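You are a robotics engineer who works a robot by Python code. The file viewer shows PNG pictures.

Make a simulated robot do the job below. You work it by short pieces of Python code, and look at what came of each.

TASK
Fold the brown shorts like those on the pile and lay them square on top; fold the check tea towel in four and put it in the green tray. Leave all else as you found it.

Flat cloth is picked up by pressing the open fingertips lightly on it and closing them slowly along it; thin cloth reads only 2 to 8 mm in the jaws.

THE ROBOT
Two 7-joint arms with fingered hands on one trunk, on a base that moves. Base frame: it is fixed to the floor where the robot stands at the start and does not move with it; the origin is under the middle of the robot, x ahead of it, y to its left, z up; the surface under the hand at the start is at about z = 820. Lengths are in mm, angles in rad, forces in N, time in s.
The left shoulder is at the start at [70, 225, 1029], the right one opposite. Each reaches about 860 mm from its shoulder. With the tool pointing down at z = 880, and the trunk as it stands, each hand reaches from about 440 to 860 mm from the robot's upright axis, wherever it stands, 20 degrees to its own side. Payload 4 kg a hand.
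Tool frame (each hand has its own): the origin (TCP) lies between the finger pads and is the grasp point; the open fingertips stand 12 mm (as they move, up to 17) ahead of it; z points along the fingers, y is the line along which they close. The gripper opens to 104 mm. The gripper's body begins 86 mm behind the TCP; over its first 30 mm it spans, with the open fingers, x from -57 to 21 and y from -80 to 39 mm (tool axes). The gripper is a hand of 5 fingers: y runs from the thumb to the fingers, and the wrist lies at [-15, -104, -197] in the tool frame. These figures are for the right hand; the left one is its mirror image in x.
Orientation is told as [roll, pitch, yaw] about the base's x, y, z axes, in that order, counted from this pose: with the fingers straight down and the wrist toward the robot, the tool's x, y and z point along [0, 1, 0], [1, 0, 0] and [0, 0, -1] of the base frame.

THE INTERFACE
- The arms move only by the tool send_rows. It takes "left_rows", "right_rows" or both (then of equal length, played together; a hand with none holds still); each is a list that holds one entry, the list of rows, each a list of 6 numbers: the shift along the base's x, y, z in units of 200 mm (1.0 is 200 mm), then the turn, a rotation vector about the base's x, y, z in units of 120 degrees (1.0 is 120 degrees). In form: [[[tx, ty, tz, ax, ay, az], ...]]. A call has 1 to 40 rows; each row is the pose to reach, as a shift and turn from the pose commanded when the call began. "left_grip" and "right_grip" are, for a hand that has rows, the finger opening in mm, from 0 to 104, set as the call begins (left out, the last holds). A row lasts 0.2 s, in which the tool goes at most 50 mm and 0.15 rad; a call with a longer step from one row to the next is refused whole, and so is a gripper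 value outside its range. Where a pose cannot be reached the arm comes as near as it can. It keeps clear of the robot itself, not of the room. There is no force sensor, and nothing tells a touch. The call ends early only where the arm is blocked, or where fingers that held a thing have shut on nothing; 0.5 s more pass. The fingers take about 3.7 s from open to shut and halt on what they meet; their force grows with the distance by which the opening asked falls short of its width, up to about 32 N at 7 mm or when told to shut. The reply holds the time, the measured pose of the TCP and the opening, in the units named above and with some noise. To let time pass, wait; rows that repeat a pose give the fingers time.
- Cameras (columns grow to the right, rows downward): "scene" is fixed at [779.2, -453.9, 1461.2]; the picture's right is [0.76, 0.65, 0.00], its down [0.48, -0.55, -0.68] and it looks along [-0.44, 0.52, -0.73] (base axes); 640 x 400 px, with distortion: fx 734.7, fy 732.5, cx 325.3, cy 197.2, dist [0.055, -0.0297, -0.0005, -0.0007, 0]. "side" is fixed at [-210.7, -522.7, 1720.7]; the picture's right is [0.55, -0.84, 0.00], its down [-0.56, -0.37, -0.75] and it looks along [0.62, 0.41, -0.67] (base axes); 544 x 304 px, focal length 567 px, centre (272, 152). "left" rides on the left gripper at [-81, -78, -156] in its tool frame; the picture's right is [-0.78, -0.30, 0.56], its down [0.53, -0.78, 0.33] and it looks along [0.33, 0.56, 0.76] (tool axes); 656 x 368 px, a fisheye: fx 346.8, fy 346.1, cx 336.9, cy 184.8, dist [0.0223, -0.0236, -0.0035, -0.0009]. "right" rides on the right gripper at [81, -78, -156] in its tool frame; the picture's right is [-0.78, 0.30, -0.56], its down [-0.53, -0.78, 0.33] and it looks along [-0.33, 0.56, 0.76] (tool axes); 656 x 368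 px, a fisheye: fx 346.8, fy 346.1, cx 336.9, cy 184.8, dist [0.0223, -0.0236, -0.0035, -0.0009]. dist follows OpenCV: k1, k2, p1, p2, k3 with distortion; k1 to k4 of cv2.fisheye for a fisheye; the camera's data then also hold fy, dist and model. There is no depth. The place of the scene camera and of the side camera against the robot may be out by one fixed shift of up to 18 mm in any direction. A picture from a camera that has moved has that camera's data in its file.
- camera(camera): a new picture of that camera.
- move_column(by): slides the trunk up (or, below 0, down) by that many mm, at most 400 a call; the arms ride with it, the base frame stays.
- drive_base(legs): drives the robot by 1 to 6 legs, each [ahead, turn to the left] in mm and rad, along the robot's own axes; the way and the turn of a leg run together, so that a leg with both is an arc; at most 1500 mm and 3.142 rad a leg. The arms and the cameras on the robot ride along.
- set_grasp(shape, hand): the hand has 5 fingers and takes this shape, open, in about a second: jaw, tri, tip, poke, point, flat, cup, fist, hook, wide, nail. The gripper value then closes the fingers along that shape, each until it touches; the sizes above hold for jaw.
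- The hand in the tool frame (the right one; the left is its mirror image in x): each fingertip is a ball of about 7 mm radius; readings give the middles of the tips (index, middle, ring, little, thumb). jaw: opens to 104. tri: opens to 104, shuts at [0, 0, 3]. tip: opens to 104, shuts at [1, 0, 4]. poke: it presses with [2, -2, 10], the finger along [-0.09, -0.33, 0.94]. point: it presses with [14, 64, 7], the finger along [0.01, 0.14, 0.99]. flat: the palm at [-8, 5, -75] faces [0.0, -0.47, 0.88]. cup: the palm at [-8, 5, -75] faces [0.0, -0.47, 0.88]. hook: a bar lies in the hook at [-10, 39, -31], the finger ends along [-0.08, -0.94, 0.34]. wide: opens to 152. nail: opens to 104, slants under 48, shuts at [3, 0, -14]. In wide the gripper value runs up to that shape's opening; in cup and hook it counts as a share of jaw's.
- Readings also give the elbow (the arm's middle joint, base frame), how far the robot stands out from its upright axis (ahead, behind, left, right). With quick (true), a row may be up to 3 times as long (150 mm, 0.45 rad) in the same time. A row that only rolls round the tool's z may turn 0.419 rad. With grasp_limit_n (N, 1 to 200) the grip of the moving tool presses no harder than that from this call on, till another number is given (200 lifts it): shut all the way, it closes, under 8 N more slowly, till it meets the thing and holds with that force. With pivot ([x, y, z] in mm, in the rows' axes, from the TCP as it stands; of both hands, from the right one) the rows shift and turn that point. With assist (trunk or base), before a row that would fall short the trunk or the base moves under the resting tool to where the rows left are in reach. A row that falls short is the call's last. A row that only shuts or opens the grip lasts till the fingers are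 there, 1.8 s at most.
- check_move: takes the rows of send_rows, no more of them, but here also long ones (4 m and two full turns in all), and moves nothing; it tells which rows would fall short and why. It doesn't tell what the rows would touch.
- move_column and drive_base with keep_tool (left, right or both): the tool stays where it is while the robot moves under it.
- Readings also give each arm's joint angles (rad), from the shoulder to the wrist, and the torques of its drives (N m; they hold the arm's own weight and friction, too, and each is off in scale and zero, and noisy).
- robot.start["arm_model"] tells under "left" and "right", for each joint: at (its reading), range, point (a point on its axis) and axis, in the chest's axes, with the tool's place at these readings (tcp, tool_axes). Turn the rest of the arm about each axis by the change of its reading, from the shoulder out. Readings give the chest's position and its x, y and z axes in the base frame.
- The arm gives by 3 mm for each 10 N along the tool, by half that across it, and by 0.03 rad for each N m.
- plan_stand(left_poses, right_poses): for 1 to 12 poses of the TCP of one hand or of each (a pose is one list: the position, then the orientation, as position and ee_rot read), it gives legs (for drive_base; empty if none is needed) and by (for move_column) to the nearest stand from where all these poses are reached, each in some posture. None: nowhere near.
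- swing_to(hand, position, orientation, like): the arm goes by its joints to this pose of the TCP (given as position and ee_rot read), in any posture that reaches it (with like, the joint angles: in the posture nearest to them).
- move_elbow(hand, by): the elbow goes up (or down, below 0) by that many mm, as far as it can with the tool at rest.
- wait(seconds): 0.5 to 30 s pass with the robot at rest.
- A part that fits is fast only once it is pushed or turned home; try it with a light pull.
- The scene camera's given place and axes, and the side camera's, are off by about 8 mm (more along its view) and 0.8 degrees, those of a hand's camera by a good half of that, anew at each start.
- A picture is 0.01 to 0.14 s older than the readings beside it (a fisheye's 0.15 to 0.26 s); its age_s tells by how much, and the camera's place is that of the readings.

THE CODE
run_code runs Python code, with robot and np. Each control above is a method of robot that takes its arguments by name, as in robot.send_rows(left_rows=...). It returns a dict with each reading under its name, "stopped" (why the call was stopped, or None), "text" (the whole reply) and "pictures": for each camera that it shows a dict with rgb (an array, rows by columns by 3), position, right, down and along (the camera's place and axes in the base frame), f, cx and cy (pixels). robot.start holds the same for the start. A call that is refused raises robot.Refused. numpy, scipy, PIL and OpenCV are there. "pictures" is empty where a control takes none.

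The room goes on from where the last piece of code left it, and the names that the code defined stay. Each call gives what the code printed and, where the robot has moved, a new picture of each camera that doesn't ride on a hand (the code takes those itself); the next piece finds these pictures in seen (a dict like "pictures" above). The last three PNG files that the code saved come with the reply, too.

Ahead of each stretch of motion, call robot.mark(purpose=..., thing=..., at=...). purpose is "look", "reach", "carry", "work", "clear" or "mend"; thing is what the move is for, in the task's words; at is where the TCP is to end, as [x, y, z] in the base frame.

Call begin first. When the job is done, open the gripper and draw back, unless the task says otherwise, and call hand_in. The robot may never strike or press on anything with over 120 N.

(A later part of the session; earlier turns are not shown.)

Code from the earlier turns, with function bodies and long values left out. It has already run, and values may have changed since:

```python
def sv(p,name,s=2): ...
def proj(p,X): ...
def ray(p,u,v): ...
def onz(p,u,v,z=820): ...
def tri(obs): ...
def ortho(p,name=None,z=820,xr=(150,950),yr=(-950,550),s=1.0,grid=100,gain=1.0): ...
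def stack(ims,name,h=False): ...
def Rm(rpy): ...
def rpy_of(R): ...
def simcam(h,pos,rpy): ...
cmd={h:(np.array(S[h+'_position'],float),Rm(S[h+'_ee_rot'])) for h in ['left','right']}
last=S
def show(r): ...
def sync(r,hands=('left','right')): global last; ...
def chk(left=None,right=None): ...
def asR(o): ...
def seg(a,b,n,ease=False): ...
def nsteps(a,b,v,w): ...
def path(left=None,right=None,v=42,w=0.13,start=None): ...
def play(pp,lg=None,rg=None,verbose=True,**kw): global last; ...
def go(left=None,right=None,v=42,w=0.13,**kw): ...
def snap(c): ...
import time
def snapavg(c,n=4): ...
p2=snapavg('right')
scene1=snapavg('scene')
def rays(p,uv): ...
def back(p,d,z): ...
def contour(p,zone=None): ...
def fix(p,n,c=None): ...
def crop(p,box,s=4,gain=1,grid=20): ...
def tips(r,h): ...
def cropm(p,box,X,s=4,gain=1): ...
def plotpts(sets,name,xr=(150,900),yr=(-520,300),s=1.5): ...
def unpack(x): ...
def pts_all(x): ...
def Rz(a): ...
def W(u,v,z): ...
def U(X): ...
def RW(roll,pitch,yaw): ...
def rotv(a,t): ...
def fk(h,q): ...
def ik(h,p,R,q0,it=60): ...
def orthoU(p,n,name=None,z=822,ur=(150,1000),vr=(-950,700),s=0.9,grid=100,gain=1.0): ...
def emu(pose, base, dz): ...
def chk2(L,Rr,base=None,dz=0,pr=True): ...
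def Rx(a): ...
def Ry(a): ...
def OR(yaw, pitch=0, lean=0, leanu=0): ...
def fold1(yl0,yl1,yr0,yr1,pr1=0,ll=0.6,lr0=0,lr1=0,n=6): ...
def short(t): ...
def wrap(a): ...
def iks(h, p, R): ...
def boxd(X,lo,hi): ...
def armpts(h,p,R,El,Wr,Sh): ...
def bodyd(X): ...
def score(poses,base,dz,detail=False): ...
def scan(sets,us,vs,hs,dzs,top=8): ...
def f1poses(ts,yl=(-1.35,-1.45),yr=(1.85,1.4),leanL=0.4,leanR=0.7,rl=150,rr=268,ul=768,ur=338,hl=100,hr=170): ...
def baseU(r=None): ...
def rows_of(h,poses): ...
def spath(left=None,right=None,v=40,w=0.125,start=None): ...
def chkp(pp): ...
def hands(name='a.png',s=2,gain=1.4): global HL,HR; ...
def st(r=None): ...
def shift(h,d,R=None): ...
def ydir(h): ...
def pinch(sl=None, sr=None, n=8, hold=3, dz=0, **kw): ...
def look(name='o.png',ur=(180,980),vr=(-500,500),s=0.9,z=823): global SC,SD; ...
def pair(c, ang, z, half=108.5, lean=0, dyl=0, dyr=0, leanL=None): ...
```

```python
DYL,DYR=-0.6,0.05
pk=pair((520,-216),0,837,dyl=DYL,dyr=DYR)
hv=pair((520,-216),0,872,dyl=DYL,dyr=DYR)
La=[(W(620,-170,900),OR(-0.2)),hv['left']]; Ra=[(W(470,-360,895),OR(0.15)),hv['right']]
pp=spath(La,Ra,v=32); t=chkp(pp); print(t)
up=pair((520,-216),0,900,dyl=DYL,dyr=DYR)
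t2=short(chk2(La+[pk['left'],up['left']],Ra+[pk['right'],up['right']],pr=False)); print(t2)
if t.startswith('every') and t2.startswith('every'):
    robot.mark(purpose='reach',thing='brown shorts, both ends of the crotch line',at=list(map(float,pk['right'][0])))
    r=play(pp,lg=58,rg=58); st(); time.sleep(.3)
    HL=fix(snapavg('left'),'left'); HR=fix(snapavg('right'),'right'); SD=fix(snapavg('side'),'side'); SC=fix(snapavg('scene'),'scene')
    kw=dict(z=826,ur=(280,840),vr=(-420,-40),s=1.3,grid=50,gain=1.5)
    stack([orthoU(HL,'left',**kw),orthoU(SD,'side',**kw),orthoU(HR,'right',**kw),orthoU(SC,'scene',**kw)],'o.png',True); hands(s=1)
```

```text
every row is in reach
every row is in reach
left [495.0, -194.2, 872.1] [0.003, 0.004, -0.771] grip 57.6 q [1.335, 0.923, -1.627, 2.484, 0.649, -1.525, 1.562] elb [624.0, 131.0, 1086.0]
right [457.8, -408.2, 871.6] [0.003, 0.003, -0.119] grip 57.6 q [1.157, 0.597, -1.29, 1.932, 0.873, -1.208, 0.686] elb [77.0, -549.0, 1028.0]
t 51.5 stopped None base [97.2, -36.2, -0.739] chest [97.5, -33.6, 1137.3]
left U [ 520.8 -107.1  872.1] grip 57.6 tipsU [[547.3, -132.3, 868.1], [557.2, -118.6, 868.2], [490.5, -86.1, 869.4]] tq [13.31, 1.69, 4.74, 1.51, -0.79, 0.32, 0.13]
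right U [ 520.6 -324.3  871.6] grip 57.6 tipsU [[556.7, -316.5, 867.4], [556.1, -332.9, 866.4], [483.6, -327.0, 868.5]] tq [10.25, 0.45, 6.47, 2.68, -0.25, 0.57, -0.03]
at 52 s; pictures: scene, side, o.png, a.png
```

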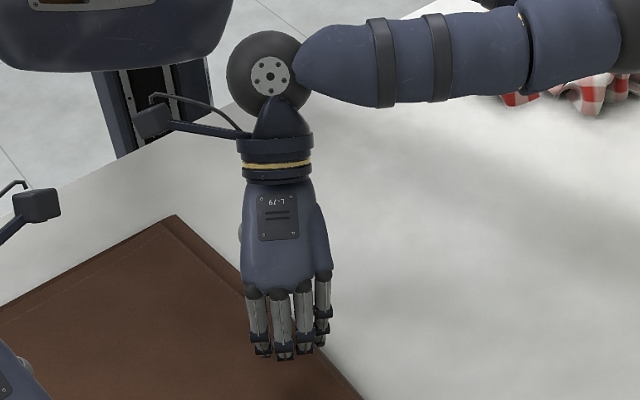

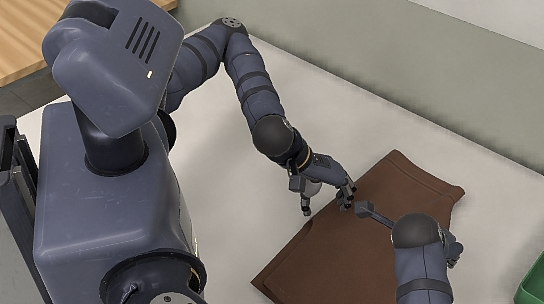

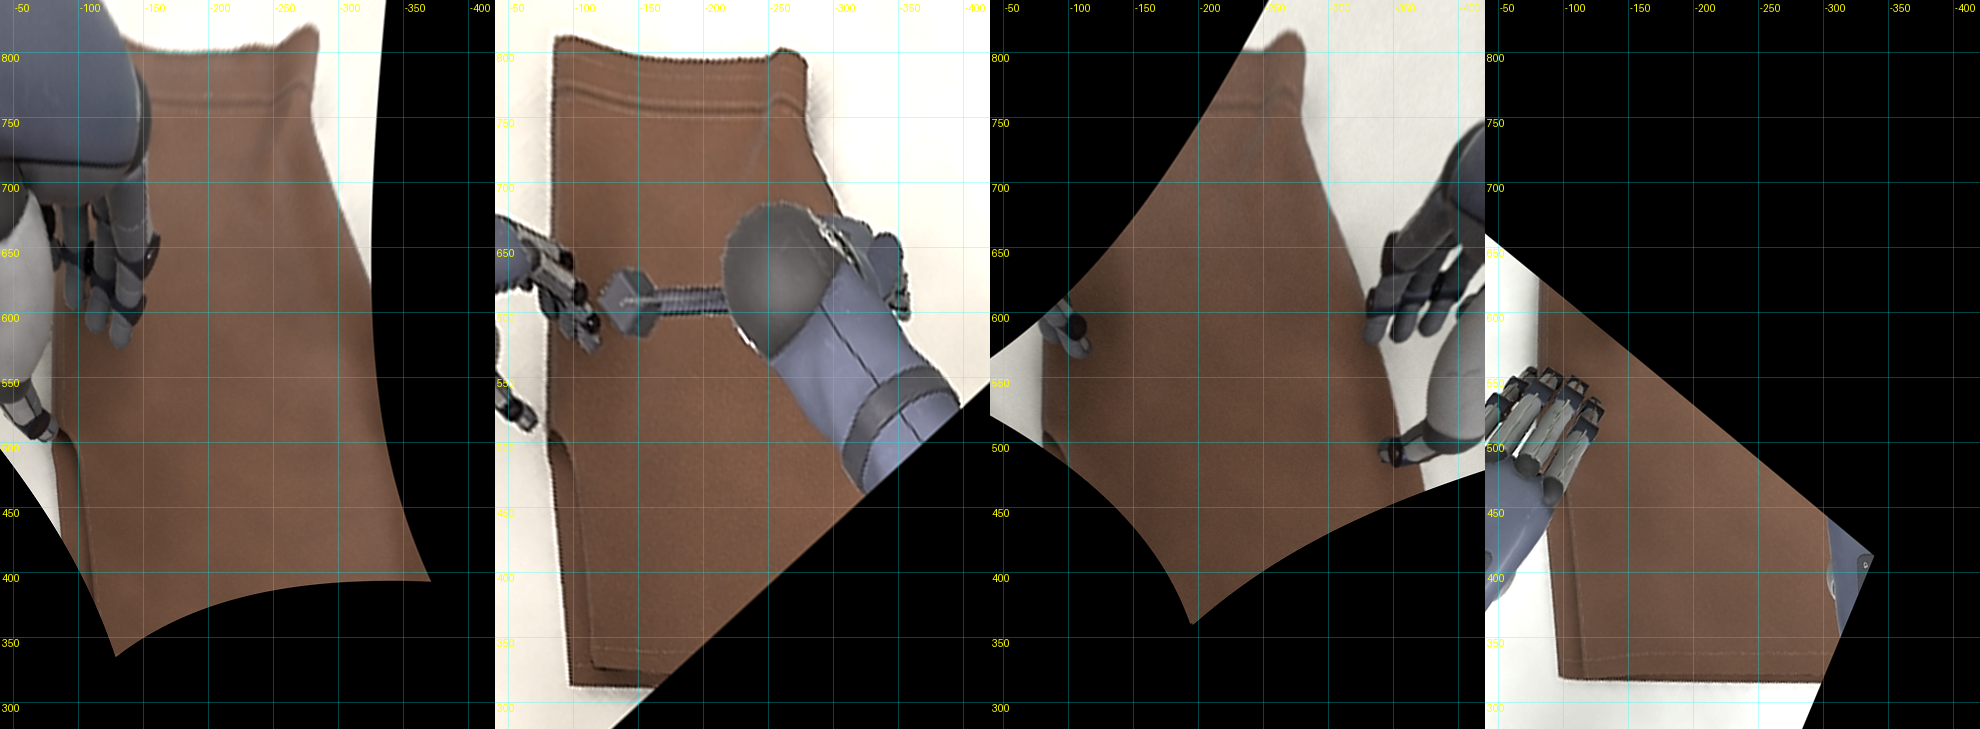

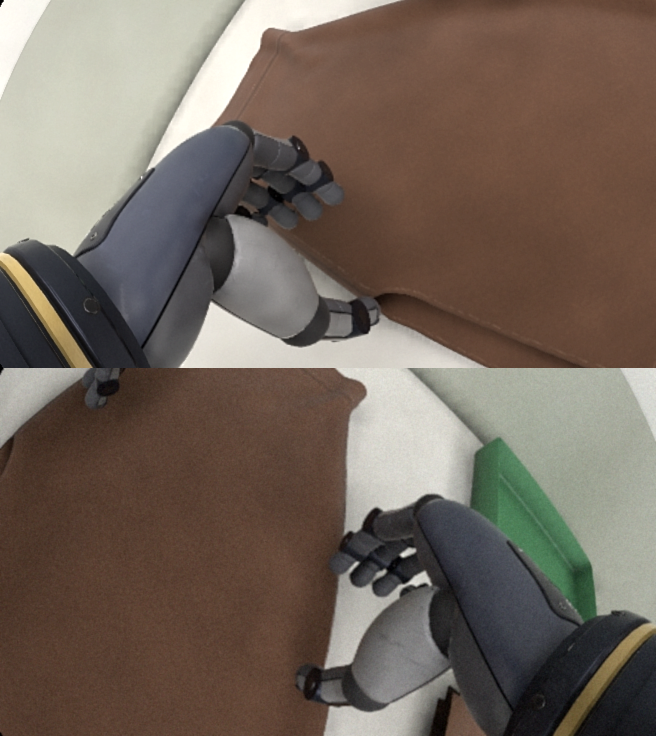

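```python
DYL,DYR=-0.5,0.1; HALF=97
def pr(c,ang,z,lean=0,leanL=None): return pair(c,ang,z,half=HALF,lean=lean,dyl=DYL,dyr=DYR,leanL=leanL)
def LR(ps): return [p['left'] for p in ps],[p['right'] for p in ps]
ps=[pr((525,-223),0,848),pr((525,-223),0,832)]
pp=spath(*LR(ps),v=9); t=chkp(pp); print(t)
if t.startswith('every'):
    r=play(pp,verbose=False); st()
    r=pinch(0,0,n=10,hold=3); st()
    robot.mark(purpose='carry',thing='brown shorts, folding at the crotch line, to the pile',at=list(map(float,W(480,-645,852))))
    r=go(*LR([pr((525,-223),0,885)]),v=12,verbose=False); st()
    time.sleep(.3); hands()
```

```text
every row is in reach
left U [ 525.8 -125.6  835.2] grip 58.1 tipsU [[554.7, -148.1, 831.7], [563.1, -133.5, 831.7], [493.5, -107.8, 832.1]] tq [10.64, 1.91, 1.85, 1.88, 0.05, 0.45, 0.1]
right U [ 526.  -318.7  835.3] grip 57.6 tipsU [[561.8, -309.2, 831.4], [561.9, -325.6, 830.5], [489.2, -323.2, 831.8]] tq [8.47, -0.15, 3.78, 2.53, -0.01, 0.08, 0.09]
left U [ 524.4 -127.3  836.5] grip 0.0 tipsU [[529.2, -136.5, 832.1], [535.1, -118.4, 832.4], [519.7, -124.3, 834.8]] tq [10.58, 3.71, 1.42, 0.84, 0.28, -0.41, -0.07]
right U [ 525.6 -318.5  837.4] grip 0.0 tipsU [[527.1, -310.6, 833.5], [528.1, -328.8, 833.6], [509.7, -319.9, 833.7]] tq [7.82, 0.74, 3.05, 1.27, -0.11, -0.2, -0.16]
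left U [ 525.8 -126.   885.3] grip 0.0 tipsU [[531.0, -137.3, 880.2], [536.5, -117.0, 881.2], [520.2, -125.0, 882.8]] tq [13.77, 1.58, 4.94, 1.02, -0.65, -0.05, 0.05]
right U [ 525.7 -319.2  885.4] grip 0.0 tipsU [[527.2, -311.3, 881.5], [526.3, -330.3, 881.3], [509.8, -320.5, 881.8]] tq [10.6, 1.07, 6.55, 1.83, -0.39, 0.14, -0.15]
at 60 s; pictures: scene, side, a.png
```

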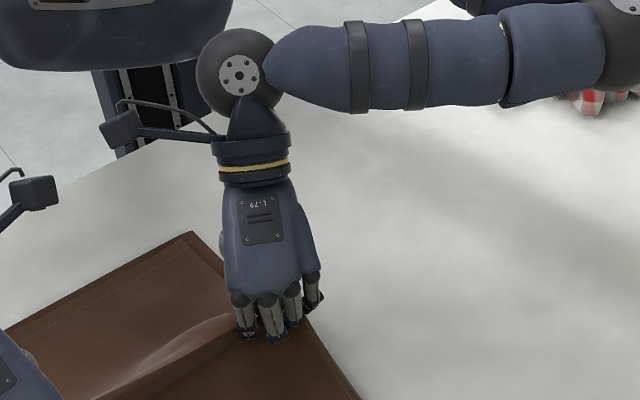

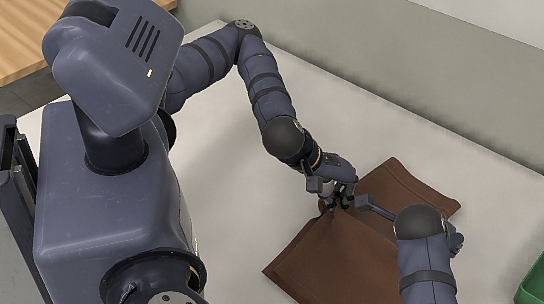

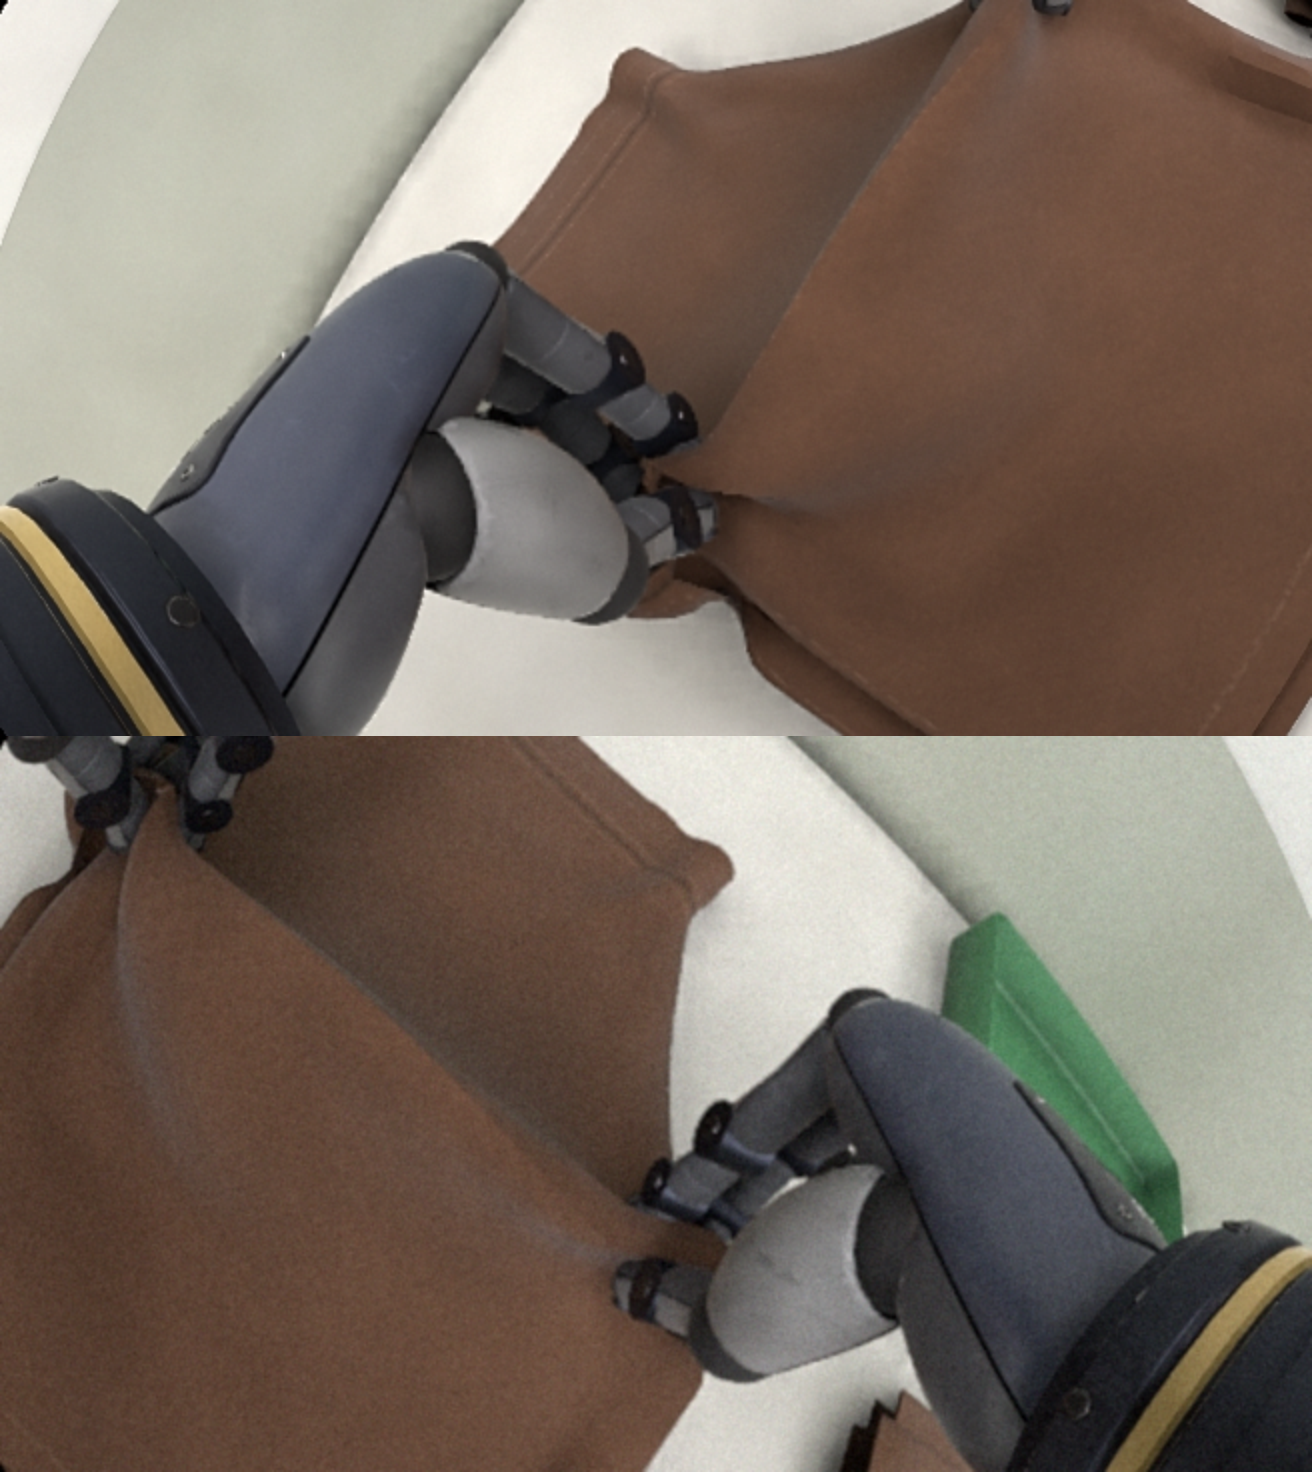

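```python
r=robot.move_column(by=170); sync(r); st(); show(r)
time.sleep(.3); hands()
```

```text
left U [ 526.1 -126.5 1053.6] grip 0.0 tipsU [[531.2, -137.7, 1048.5], [536.7, -117.5, 1049.5], [520.5, -125.5, 1051.1]] tq [14.57, 2.04, 5.14, 1.53, -0.62, -0.11, 0.06]
right U [ 526.  -319.3 1053.3] grip 0.0 tipsU [[527.6, -311.4, 1049.4], [526.6, -330.4, 1049.2], [510.1, -320.7, 1049.7]] tq [11.65, 0.82, 7.08, 2.13, -0.38, 0.24, -0.06]
left [496.9, -214.2, 1053.6] [0.0, 0.0, -0.672] grip 0.0 q [1.367, 0.824, -1.6, 2.431, 0.7, -1.625, 1.663] elb [627.0, 98.0, 1259.0]
right [464.0, -404.2, 1053.3] [0.0, 0.0, -0.073] grip 0.0 q [1.19, 0.585, -1.295, 1.92, 0.916, -1.201, 0.646] elb [84.0, -550.0, 1207.0]
t 62.8 stopped None base [97.2, -36.2, -0.739] chest [98.0, -33.9, 1308.2]
at 64 s; pictures: scene, side, a.png
```

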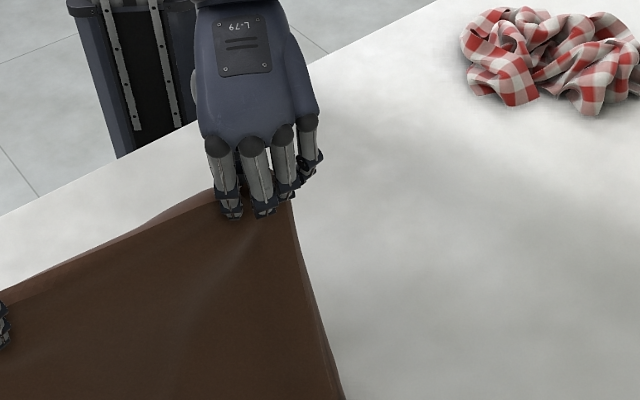

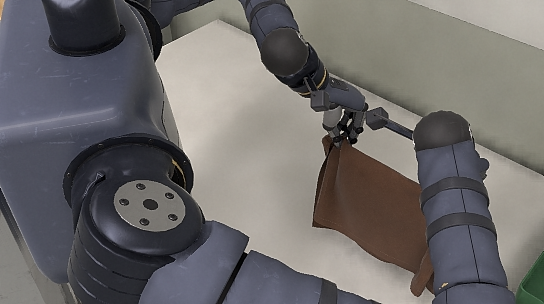

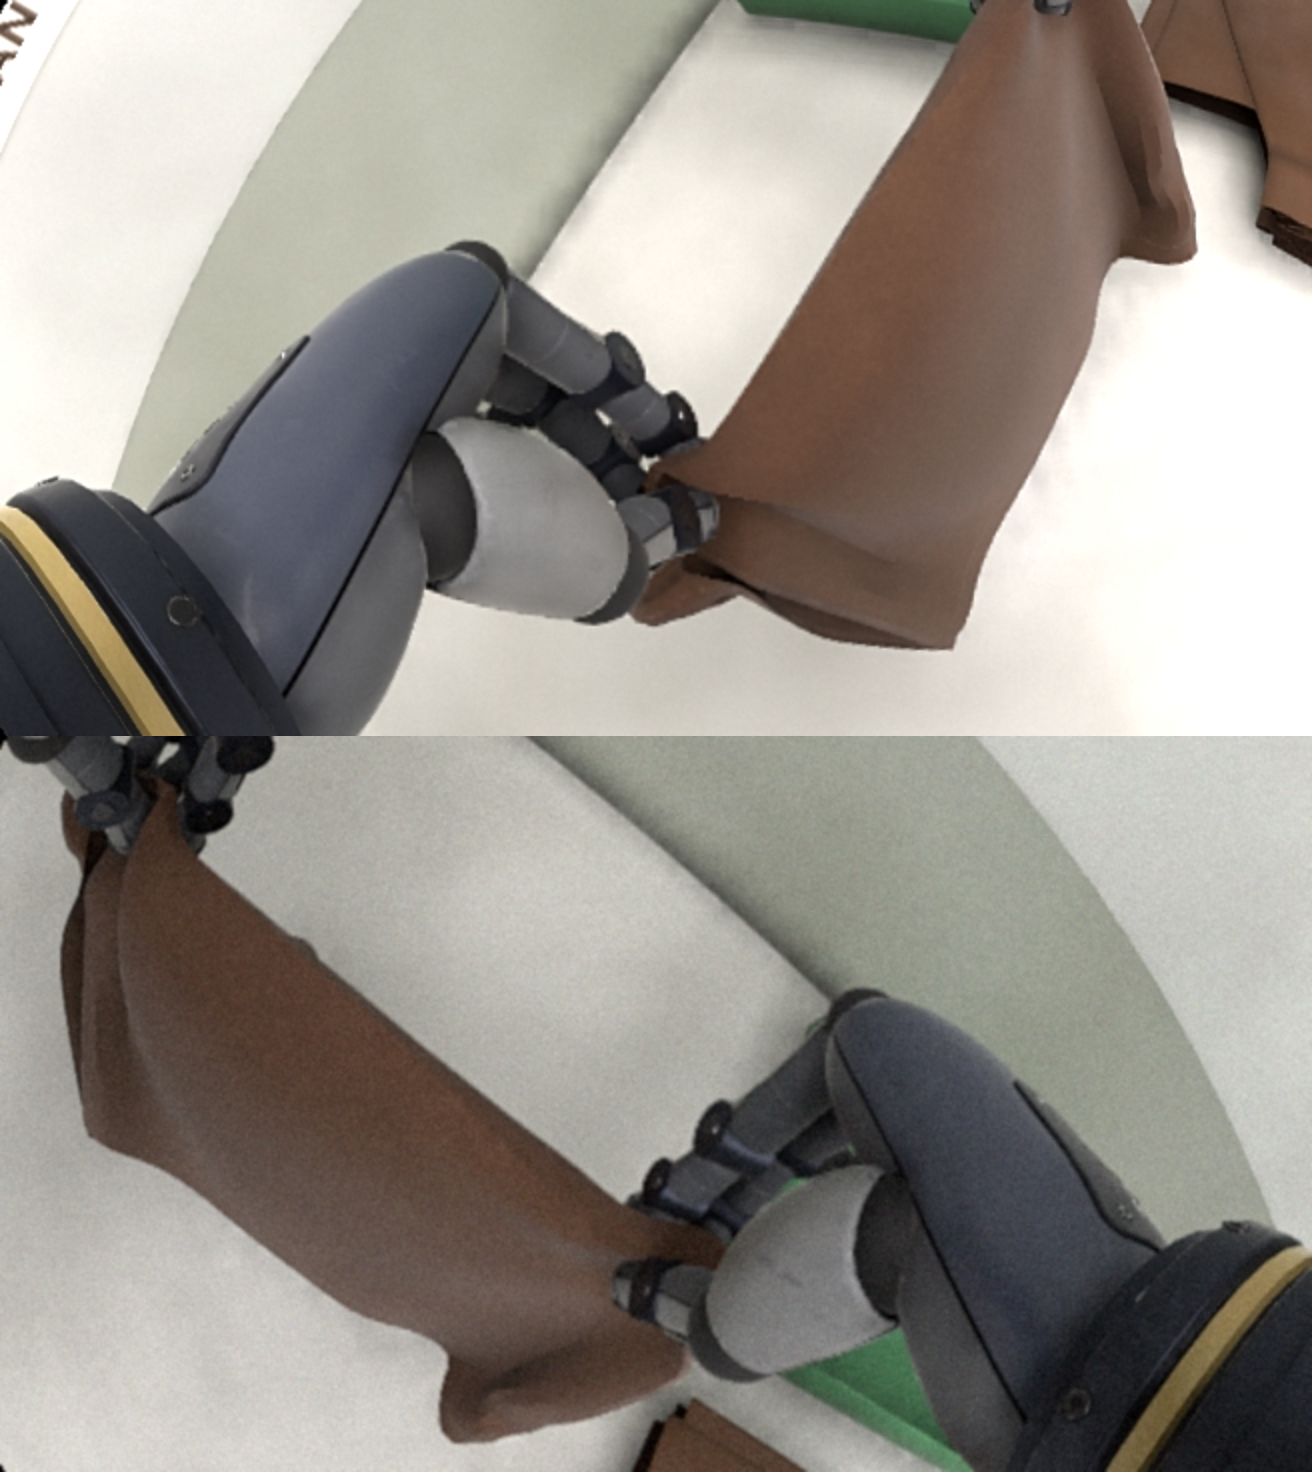

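```python
ps=[pr((590,-215),0.1,1125),pr((660,-195),0.3,1175)]
pp=spath(*LR(ps),v=30); t=chkp(pp); print(t)
for hh in (-0.57,-0.25,0.08): print(score(ps[-1],(102,-19,hh),280,True)[:4])
if t.startswith('every'):
    r=play(pp,verbose=False); st()
    r=robot.drive_base(legs=[[0,0.65]],keep_tool='both'); sync(r); show(r); print(baseU())
    b=baseU(); hd=np.arctan2(b[1]+800,b[0]+60); dist=np.hypot(b[1]+800,b[0]+60); print(hd,dist)
    time.sleep(.3); hands(s=1)
```

```text
every row is in reach
(20, 62, 65, 20)
(20, 96, 109, 20)
(20, 60, 140, 20)
left U [ 632.3 -100.2 1175.2] grip 0.0 tipsU [[640.5, -109.5, 1170.1], [639.8, -88.5, 1171.0], [628.0, -99.2, 1174.0]] tq [15.36, 1.2, 6.05, -0.31, -0.76, -0.07, 0.11]
right U [ 688.9 -285.8 1176.4] grip 0.0 tipsU [[688.0, -277.8, 1172.5], [692.8, -296.2, 1172.3], [673.2, -289.6, 1173.9]] tq [14.36, 0.82, 5.56, 1.61, -0.32, 0.77, -0.07]
left [604.2, -209.7, 1175.5] [0.0, 0.002, -0.368] grip 0.0 q [1.632, 0.049, -1.44, 1.595, 1.021, -1.504, 1.258] elb [516.0, 150.0, 1331.0]
right [628.2, -402.0, 1176.1] [0.0, -0.002, 0.229] grip 0.0 q [1.3, 1.159, -1.026, 1.813, 1.346, -1.262, 0.298] elb [264.0, -571.0, 1279.0]
t 75.1 stopped None base [100.5, -33.7, -0.09] chest [98.0, -33.8, 1308.5]
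(np.float64(104.8), np.float64(-16.1), np.float64(0.081))
1.363582998515238 801.0357357821185
at 76 s; pictures: scene, side, a.png
```

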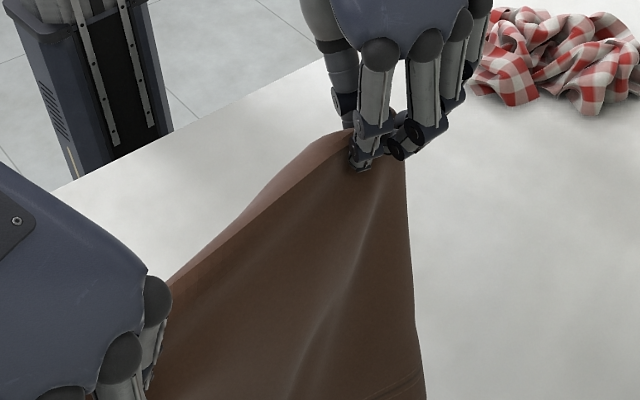

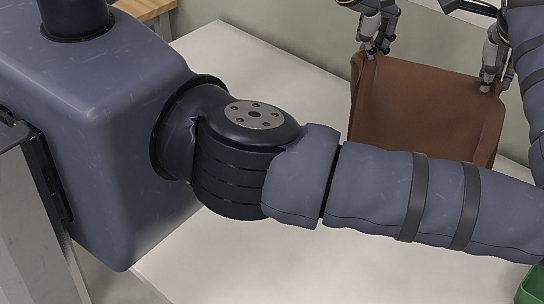

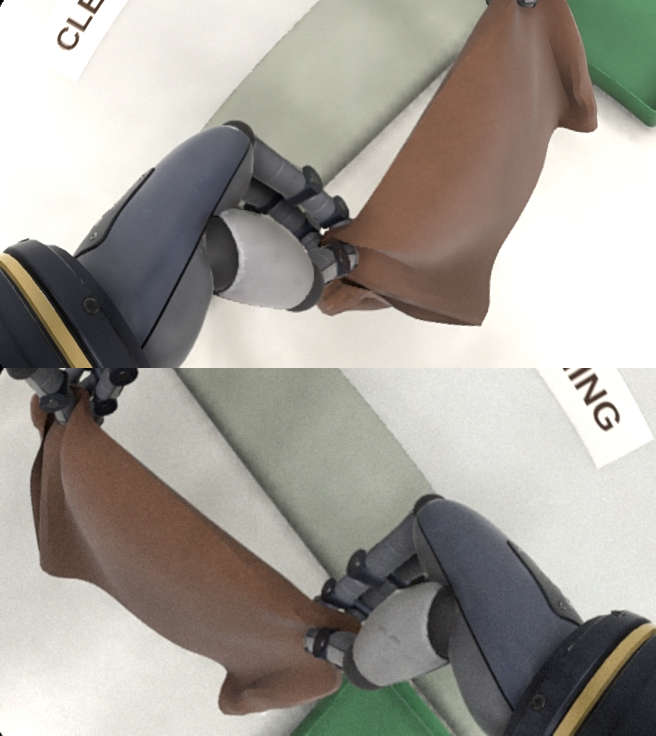

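```python
r=robot.drive_base(legs=[[0,float(hd-b[2])],[-float(dist),0]]); sync(r); show(r); st(); print(baseU())
time.sleep(.3); hands(s=2,gain=1.2)
```

```text
left [115.1, -332.4, 1176.4] [0.0, 0.0, 0.908] grip 0.0 q [1.63, 0.047, -1.44, 1.595, 1.019, -1.504, 1.258] elb [-254.0, -311.0, 1331.0]
right [305.5, -364.9, 1176.9] [-0.002, -0.003, 1.506] grip 0.0 q [1.299, 1.159, -1.026, 1.813, 1.346, -1.262, 0.298] elb [363.0, -761.0, 1279.0]
t 83.5 stopped None base [-203.4, -764.5, 1.183] chest [-200.7, -765.9, 1308.5]
left U [ 170.  -308.  1176.4] grip 0.0 tipsU [[180.4, -303.6, 1171.5], [163.8, -295.6, 1171.4], [167.7, -311.7, 1175.9]] tq [19.4, 1.95, 6.72, -0.38, -0.8, 0.13, 0.04]
right U [ 363.2 -307.6 1176.9] grip 0.0 tipsU [[355.9, -303.8, 1171.6], [374.5, -309.7, 1173.6], [357.1, -322.3, 1173.9]] tq [9.19, 2.59, 6.73, 0.24, -0.41, 0.64, -0.06]
(np.float64(-70.3), np.float64(-788.0), np.float64(1.354))
at 84 s; pictures: scene, side, a.png
```

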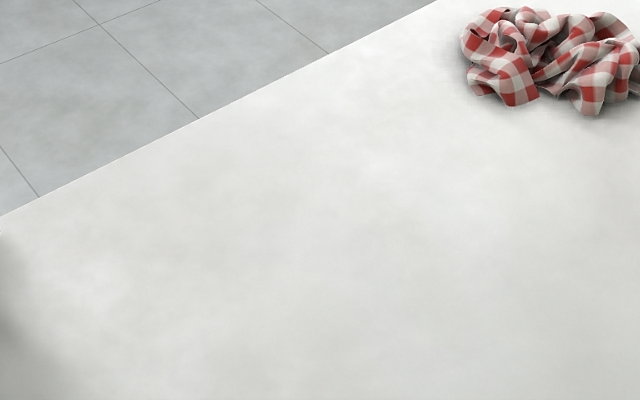

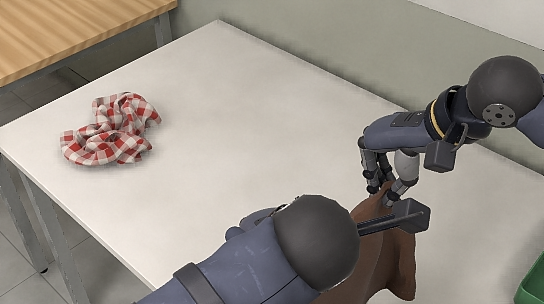

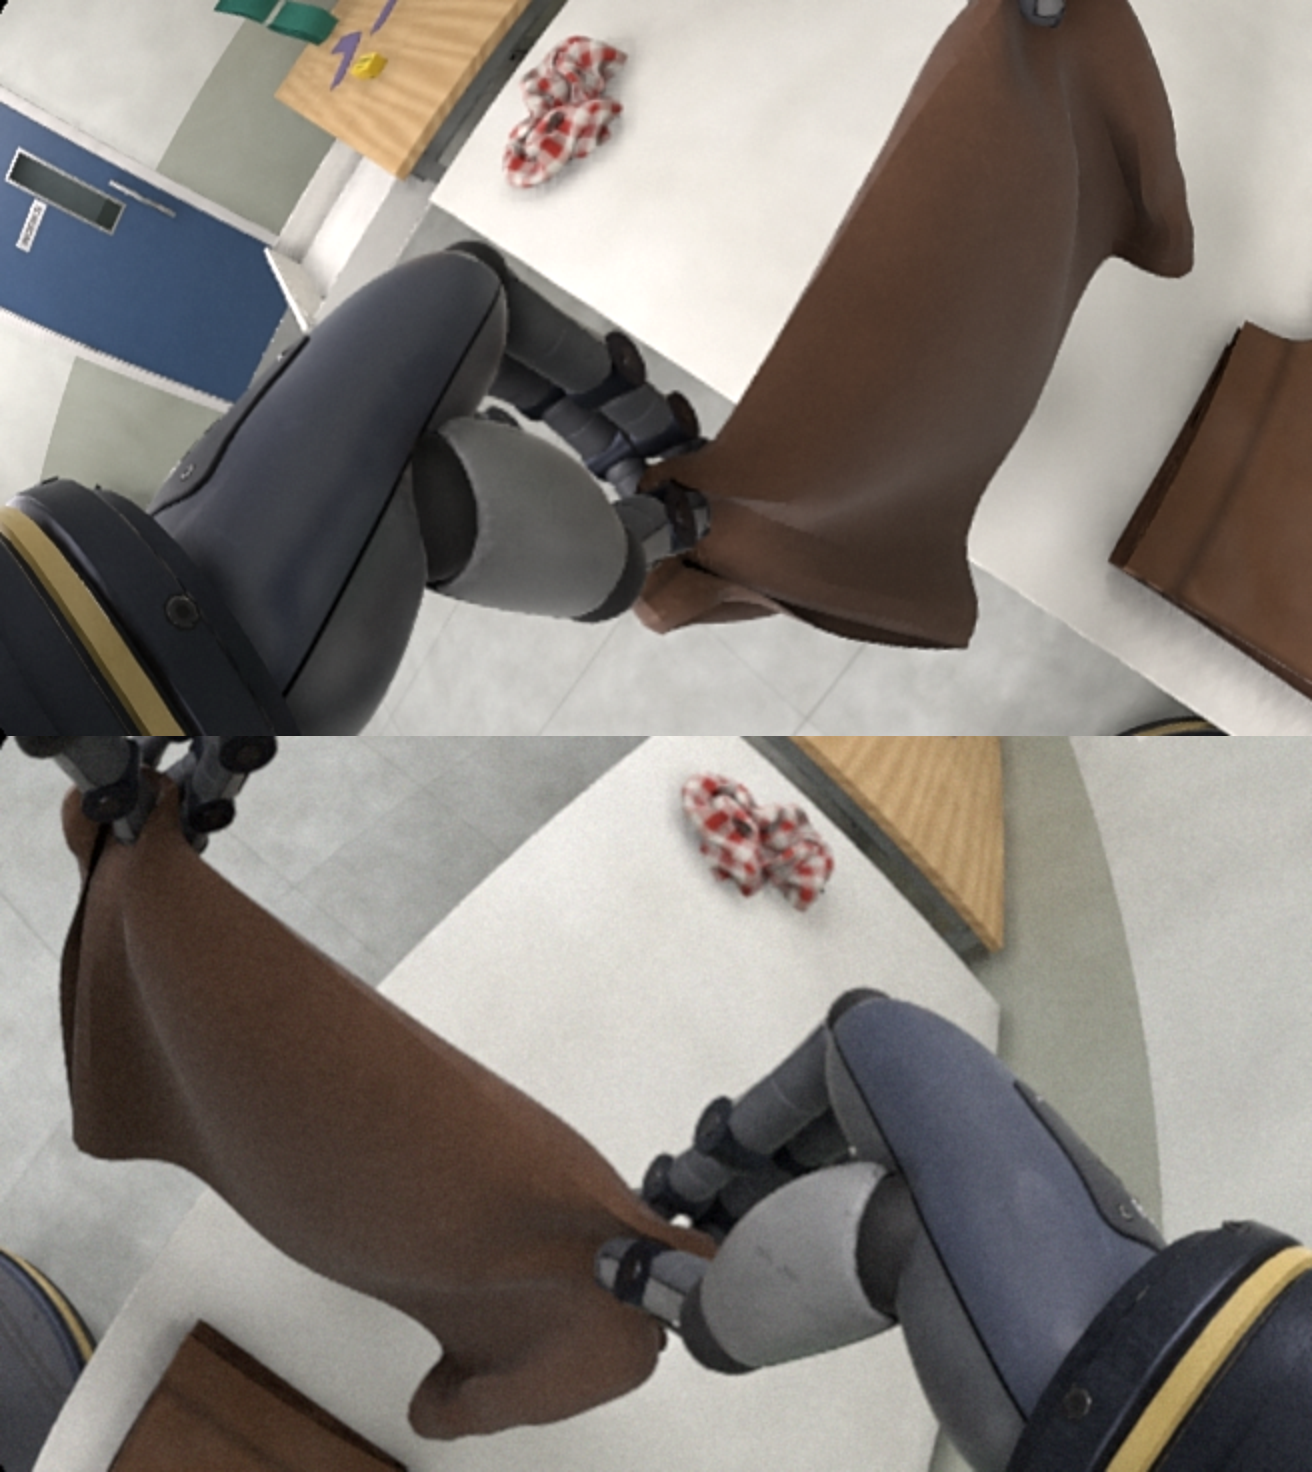

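```python
HL=fix(snapavg('left'),'left'); HR=fix(snapavg('right'),'right'); f2=fix(p2,'right')
stack([crop(HL,(540,140,656,330),5,2.2,10),crop(HR,(40,270,220,368),5,2.5,10)],'a.png',True)
stack([crop(f2,(70,90,210,360),4,2.2,10),crop(f2,(200,30,350,250),4,2.2,10)],'b.png',True)
kw=dict(z=821,ur=(150,600),vr=(-750,-250),s=1.2,grid=50,gain=1.5)
stack([orthoU(HL,'left',**kw),orthoU(HR,'right',**kw),orthoU(f2,'right',**kw)],'c.png',True)
print(last['left_fingertips'],last['right_fingertips'])
```

```text
[[-7.1, 8.8, 4.9], [11.3, 8.0, 5.0], [28.2, 1.0, 0.8], [42.2, 2.1, -12.7], [0.2, -4.4, 0.5]] [[6.8, 4.5, 5.3], [-11.1, -3.3, 3.3], [-28.1, -1.0, 0.5], [-42.5, 38.8, -12.2], [7.6, -14.0, 2.9]]
at 87 s; pictures: a.png, b.png, c.png
```

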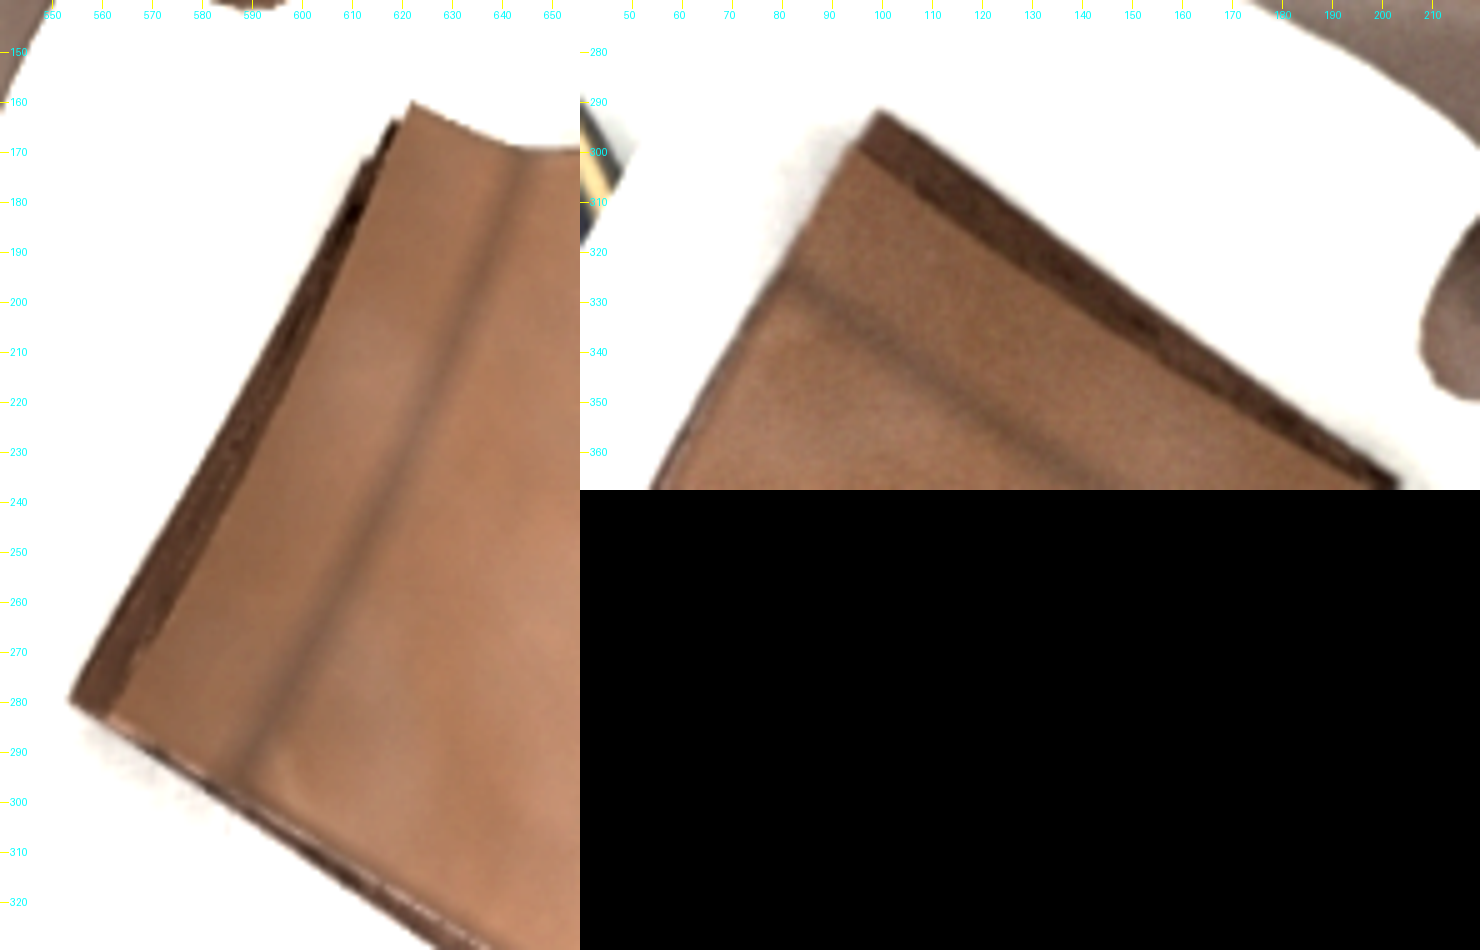

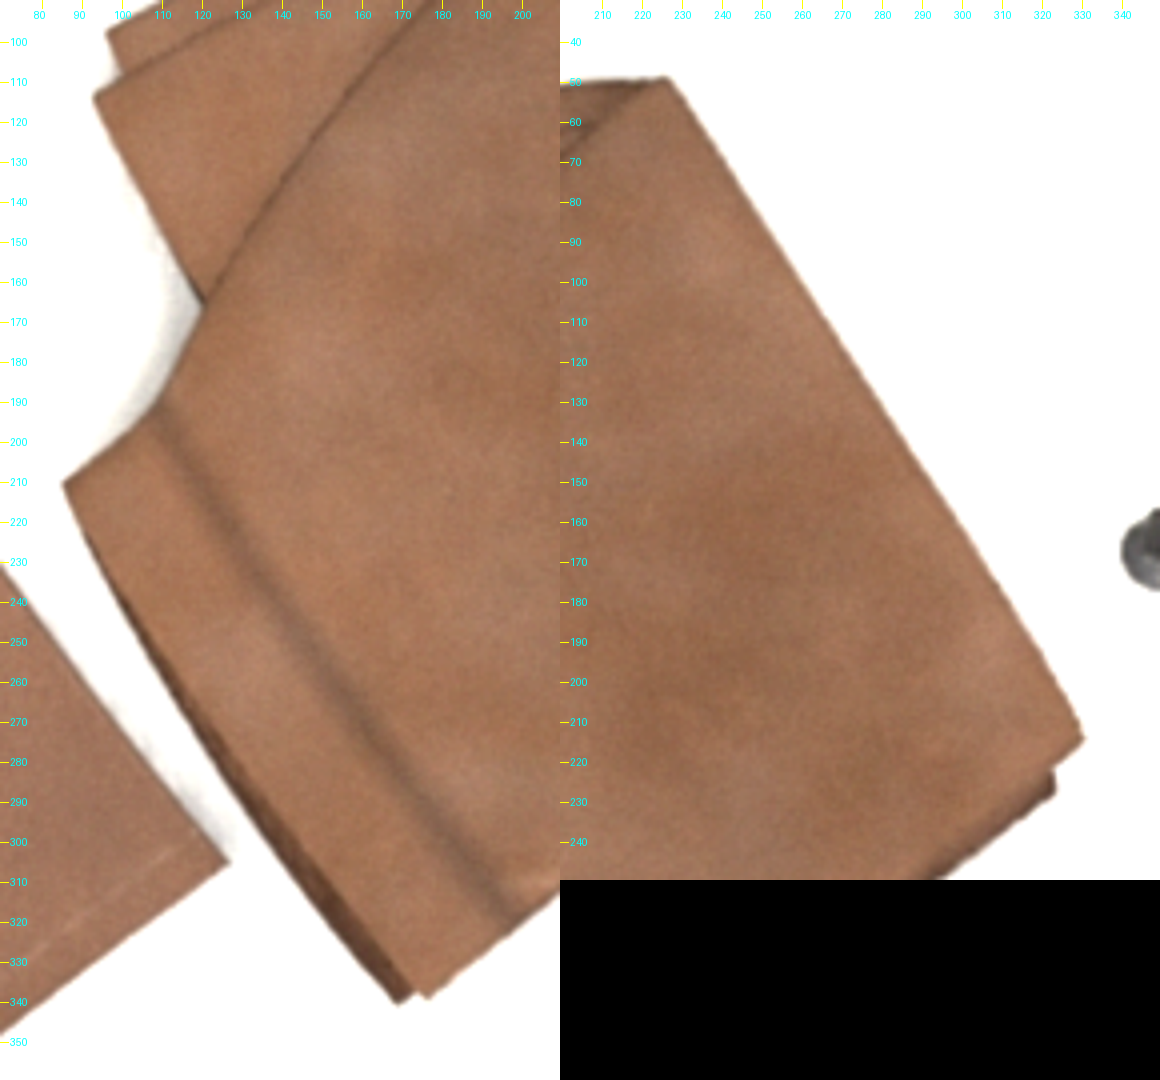

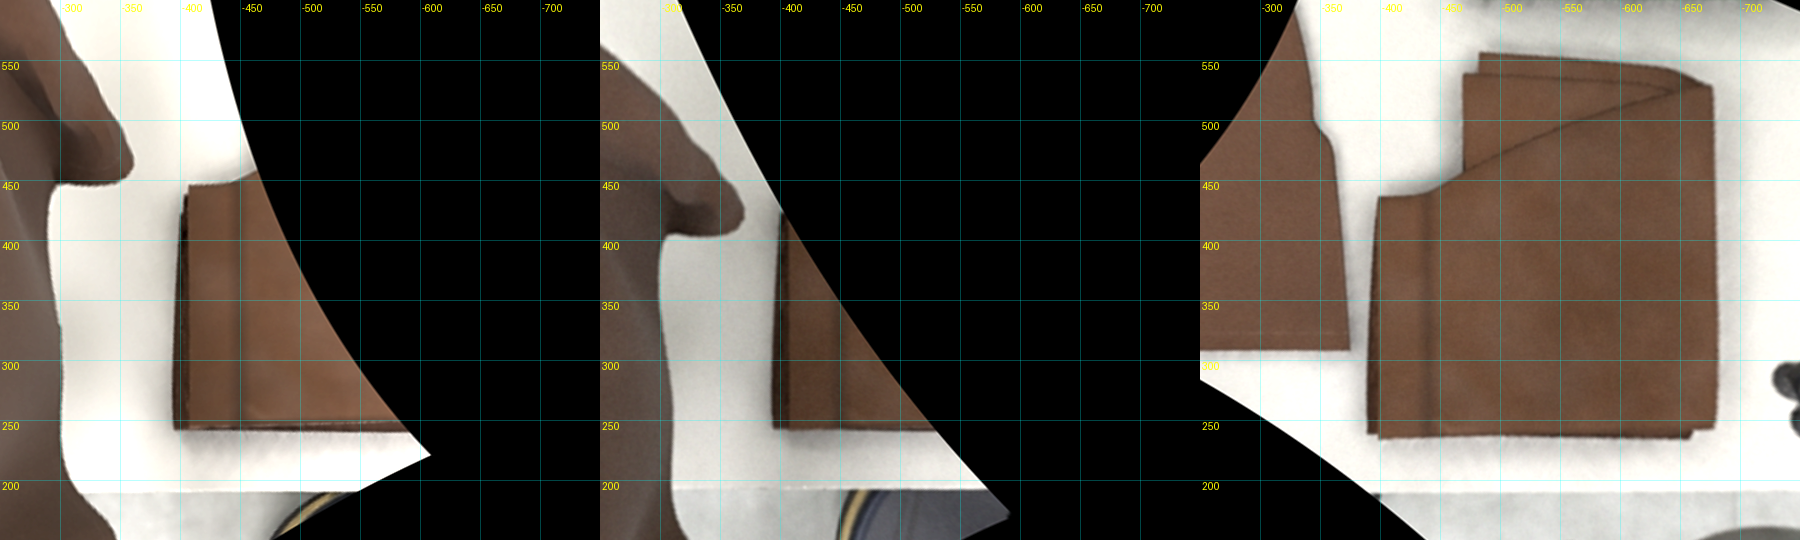

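```python
for nm,obs in [('waist near top',[(f2,176.5,339),(HL,561,283),(HR,95,299)]),('waist near low',[(f2,169,340.5),(HL,553.3,279.7),(HR,99.5,291.3)]),('waist far top',[(f2,85.3,210.3),(HL,622,160)]),('band near',[(f2,198,320),(HL,587,295),(HR,81,323)])]:
    X,e=tri(obs); print(nm,U(X).round(1),e)
for z in (830,836,842):
    print(z,[U(onz(f2,*uv,z)).round().tolist() for uv in [(176.5,339),(85.3,210.3),(226.5,48.7),(330.5,214),(93,113.5)]])
b=baseU()
drp=[pr((380,-385),1.57,1100),pr((380,-520),1.57,965,lean=0.1),pr((380,-645),1.57,858,lean=0.45,leanL=0.3)]
for hh in (0.35,0.45,0.55,0.65,0.8): print(hh,[score(d,(b[0],b[1],hh),280,True)[:4] for d in drp])
for hh in (1.354,1.2,1.0,0.8,0.55): print(hh,score(pr((380,-370),1.57,1130),(b[0],b[1],hh),280,True)[:4])
```

```text
waist near top [ 243.8 -406.4  849.9] [1.2, 2.1, 2.7]
waist near low [ 242.9 -394.1  834. ] [1.2, 2.0, 1.6]
waist far top [ 430.  -407.1  854.9] [0.8, 0.8]
band near [ 247.3 -444.9  856.1] [1.2, 2.1, 1.0]
830 [[237.0, -401.0, 830.0], [435.0, -401.0, 830.0], [525.0, -673.0, 830.0], [247.0, -674.0, 830.0], [535.0, -470.0, 830.0]]
836 [[239.0, -403.0, 836.0], [434.0, -402.0, 836.0], [523.0, -670.0, 836.0], [248.0, -671.0, 836.0], [533.0, -471.0, 836.0]]
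842 [[241.0, -404.0, 842.0], [433.0, -404.0, 842.0], [520.0, -668.0, 842.0], [250.0, -669.0, 842.0], [530.0, -471.0, 842.0]]
Traceback (most recent call last):
  File "code41", line 8, in <module>
    for hh in (0.35,0.45,0.55,0.65,0.8): print(hh,[score(d,(b[0],b[1],hh),280,True)[:4] for d in drp])
                                                   ~~~~~~~~~~~~~~~~~~~~~~~~~~~~~~~~^^^^
TypeError: 'int' object is not subscriptable
at 87 s; pictures: none, as the robot has not moved
```

```python
X,e=tri([(HL,965/2,647/2),(HR,76/2,(1137-736)/2)]); print('inner hem corner',U(X).round(),e)
X,e=tri([(HL,1180/2,275/2),(HR,425/2,(1432-736)/2)]); print('curl',U(X).round(),e)
def sc4(d,base,dz):
    s=score(d,base,dz,True); return s[:4] if isinstance(s,tuple) else s
drp=[pr((387,-270),1.575,1095),pr((387,-330),1.575,1040),pr((387,-450),1.575,940,lean=0.1),pr((387,-550),1.575,890,lean=0.3,leanL=0.2),pr((387,-658),1.575,876,lean=0.45,leanL=0.25)]
for hh in (0.35,0.45,0.55,0.65,0.75,0.85,1.0): print(hh,[sc4(d,(b[0],b[1],hh),280) for d in drp],sc4({h:cmd[h] for h in cmd},(b[0],b[1],hh),280))
```

```text
inner hem corner [ 161. -368. 1004.] [0.4, 0.4]
curl [ 380. -372.  979.] [5.7, 5.7]
0.35 [-300, -300, (20, 69, 41, 20), (18, 49, 77, 18), (20, 27, 95, 20)] -300
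0.45 [-300, -300, (20, 76, 63, 20), (18, 52, 91, 18), (20, 21, 105, 20)] (7, 26, 7, 18)
0.55 [-300, -300, (20, 83, 80, 20), (18, 47, 104, 18), (13, 13, 111, 20)] (18, 41, 38, 18)
0.65 [-300, (20, 107, 44, 20), (20, 75, 95, 20), (18, 41, 114, 18), (4, 4, 111, 20)] (18, 56, 57, 18)
0.75 [-300, (20, 97, 75, 20), (20, 68, 107, 20), (18, 33, 123, 18), (-6, -6, 111, 20)] (18, 73, 74, 18)
0.85 [(20, 92, 53, 20), (20, 85, 92, 20), (20, 57, 119, 20), (18, 23, 132, 18), (-17, -17, 111, 20)] (18, 90, 88, 18)
1.0 [(20, 72, 98, 20), (20, 67, 113, 20), (20, 40, 132, 20), (6, 6, 141, 18), (-33, -33, 111, 20)] (18, 97, 107, 18)
at 87 s; pictures: none, as the robot has not moved
```

```python
r=robot.drive_base(legs=[[0,-0.36]],keep_tool='both'); sync(r); print(baseU()); st()
ps=[pr((350,-255),1.575,1120),pr((387,-245),1.575,1060),pr((387,-260),1.575,1008),pr((387,-330),1.575,995),pr((387,-400),1.575,978),pr((387,-470),1.575,945,lean=0.1,leanL=0.05)]
pp=spath(*LR(ps),v=26); t=chkp(pp); print(len(pp['left']),t)
if t.startswith('every'):
    r=play(pp); st(); time.sleep(.3); hands()
```

```text
(np.float64(-64.9), np.float64(-788.6), np.float64(0.992))
left U [ 172.4 -307.1 1175. ] grip 0.0 tipsU [[182.8, -302.8, 1170.1], [166.3, -294.7, 1170.0], [170.1, -310.9, 1174.5]] tq [19.02, 1.36, 6.46, 0.02, -0.65, 0.07, 0.02]
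right U [ 365.4 -307.8 1175.6] grip 0.0 tipsU [[358.2, -304.0, 1170.3], [376.8, -310.0, 1172.3], [359.2, -322.5, 1172.6]] tq [12.54, 1.31, 6.93, 1.19, -0.43, 0.73, 0.03]
18 every row is in reach
left [205.5, -514.2, 945.4] [0.023, -0.044, 0.902] grip 0.0 q [1.134, -0.065, -1.684, 1.59, 0.463, -1.665, 1.759] elb [-85.0, -371.0, 1168.0]
right [396.4, -545.1, 944.5] [-0.01, -0.1, 1.505] grip 0.0 q [0.787, 1.052, -1.054, 1.616, 1.389, -0.675, -0.295] elb [306.1, -959.0, 1189.0]
t 95.2 stopped None base [-198.2, -766.0, 0.821] chest [-200.1, -764.9, 1308.2]
left U [ 290.  -471.7  945.4] grip 0.0 tipsU [[300.5, -467.1, 940.7], [283.9, -459.1, 941.0], [287.7, -475.5, 944.7]] tq [15.9, -2.71, 4.95, 2.79, -0.59, -0.11, 0.1]
right U [ 483.4 -469.7  944.5] grip 0.0 tipsU [[475.4, -465.5, 939.9], [494.8, -471.5, 941.0], [476.7, -483.3, 940.0]] tq [9.34, 6.44, 6.95, 1.84, -0.03, 0.78, -0.14]
at 96 s; pictures: scene, side, a.png
```

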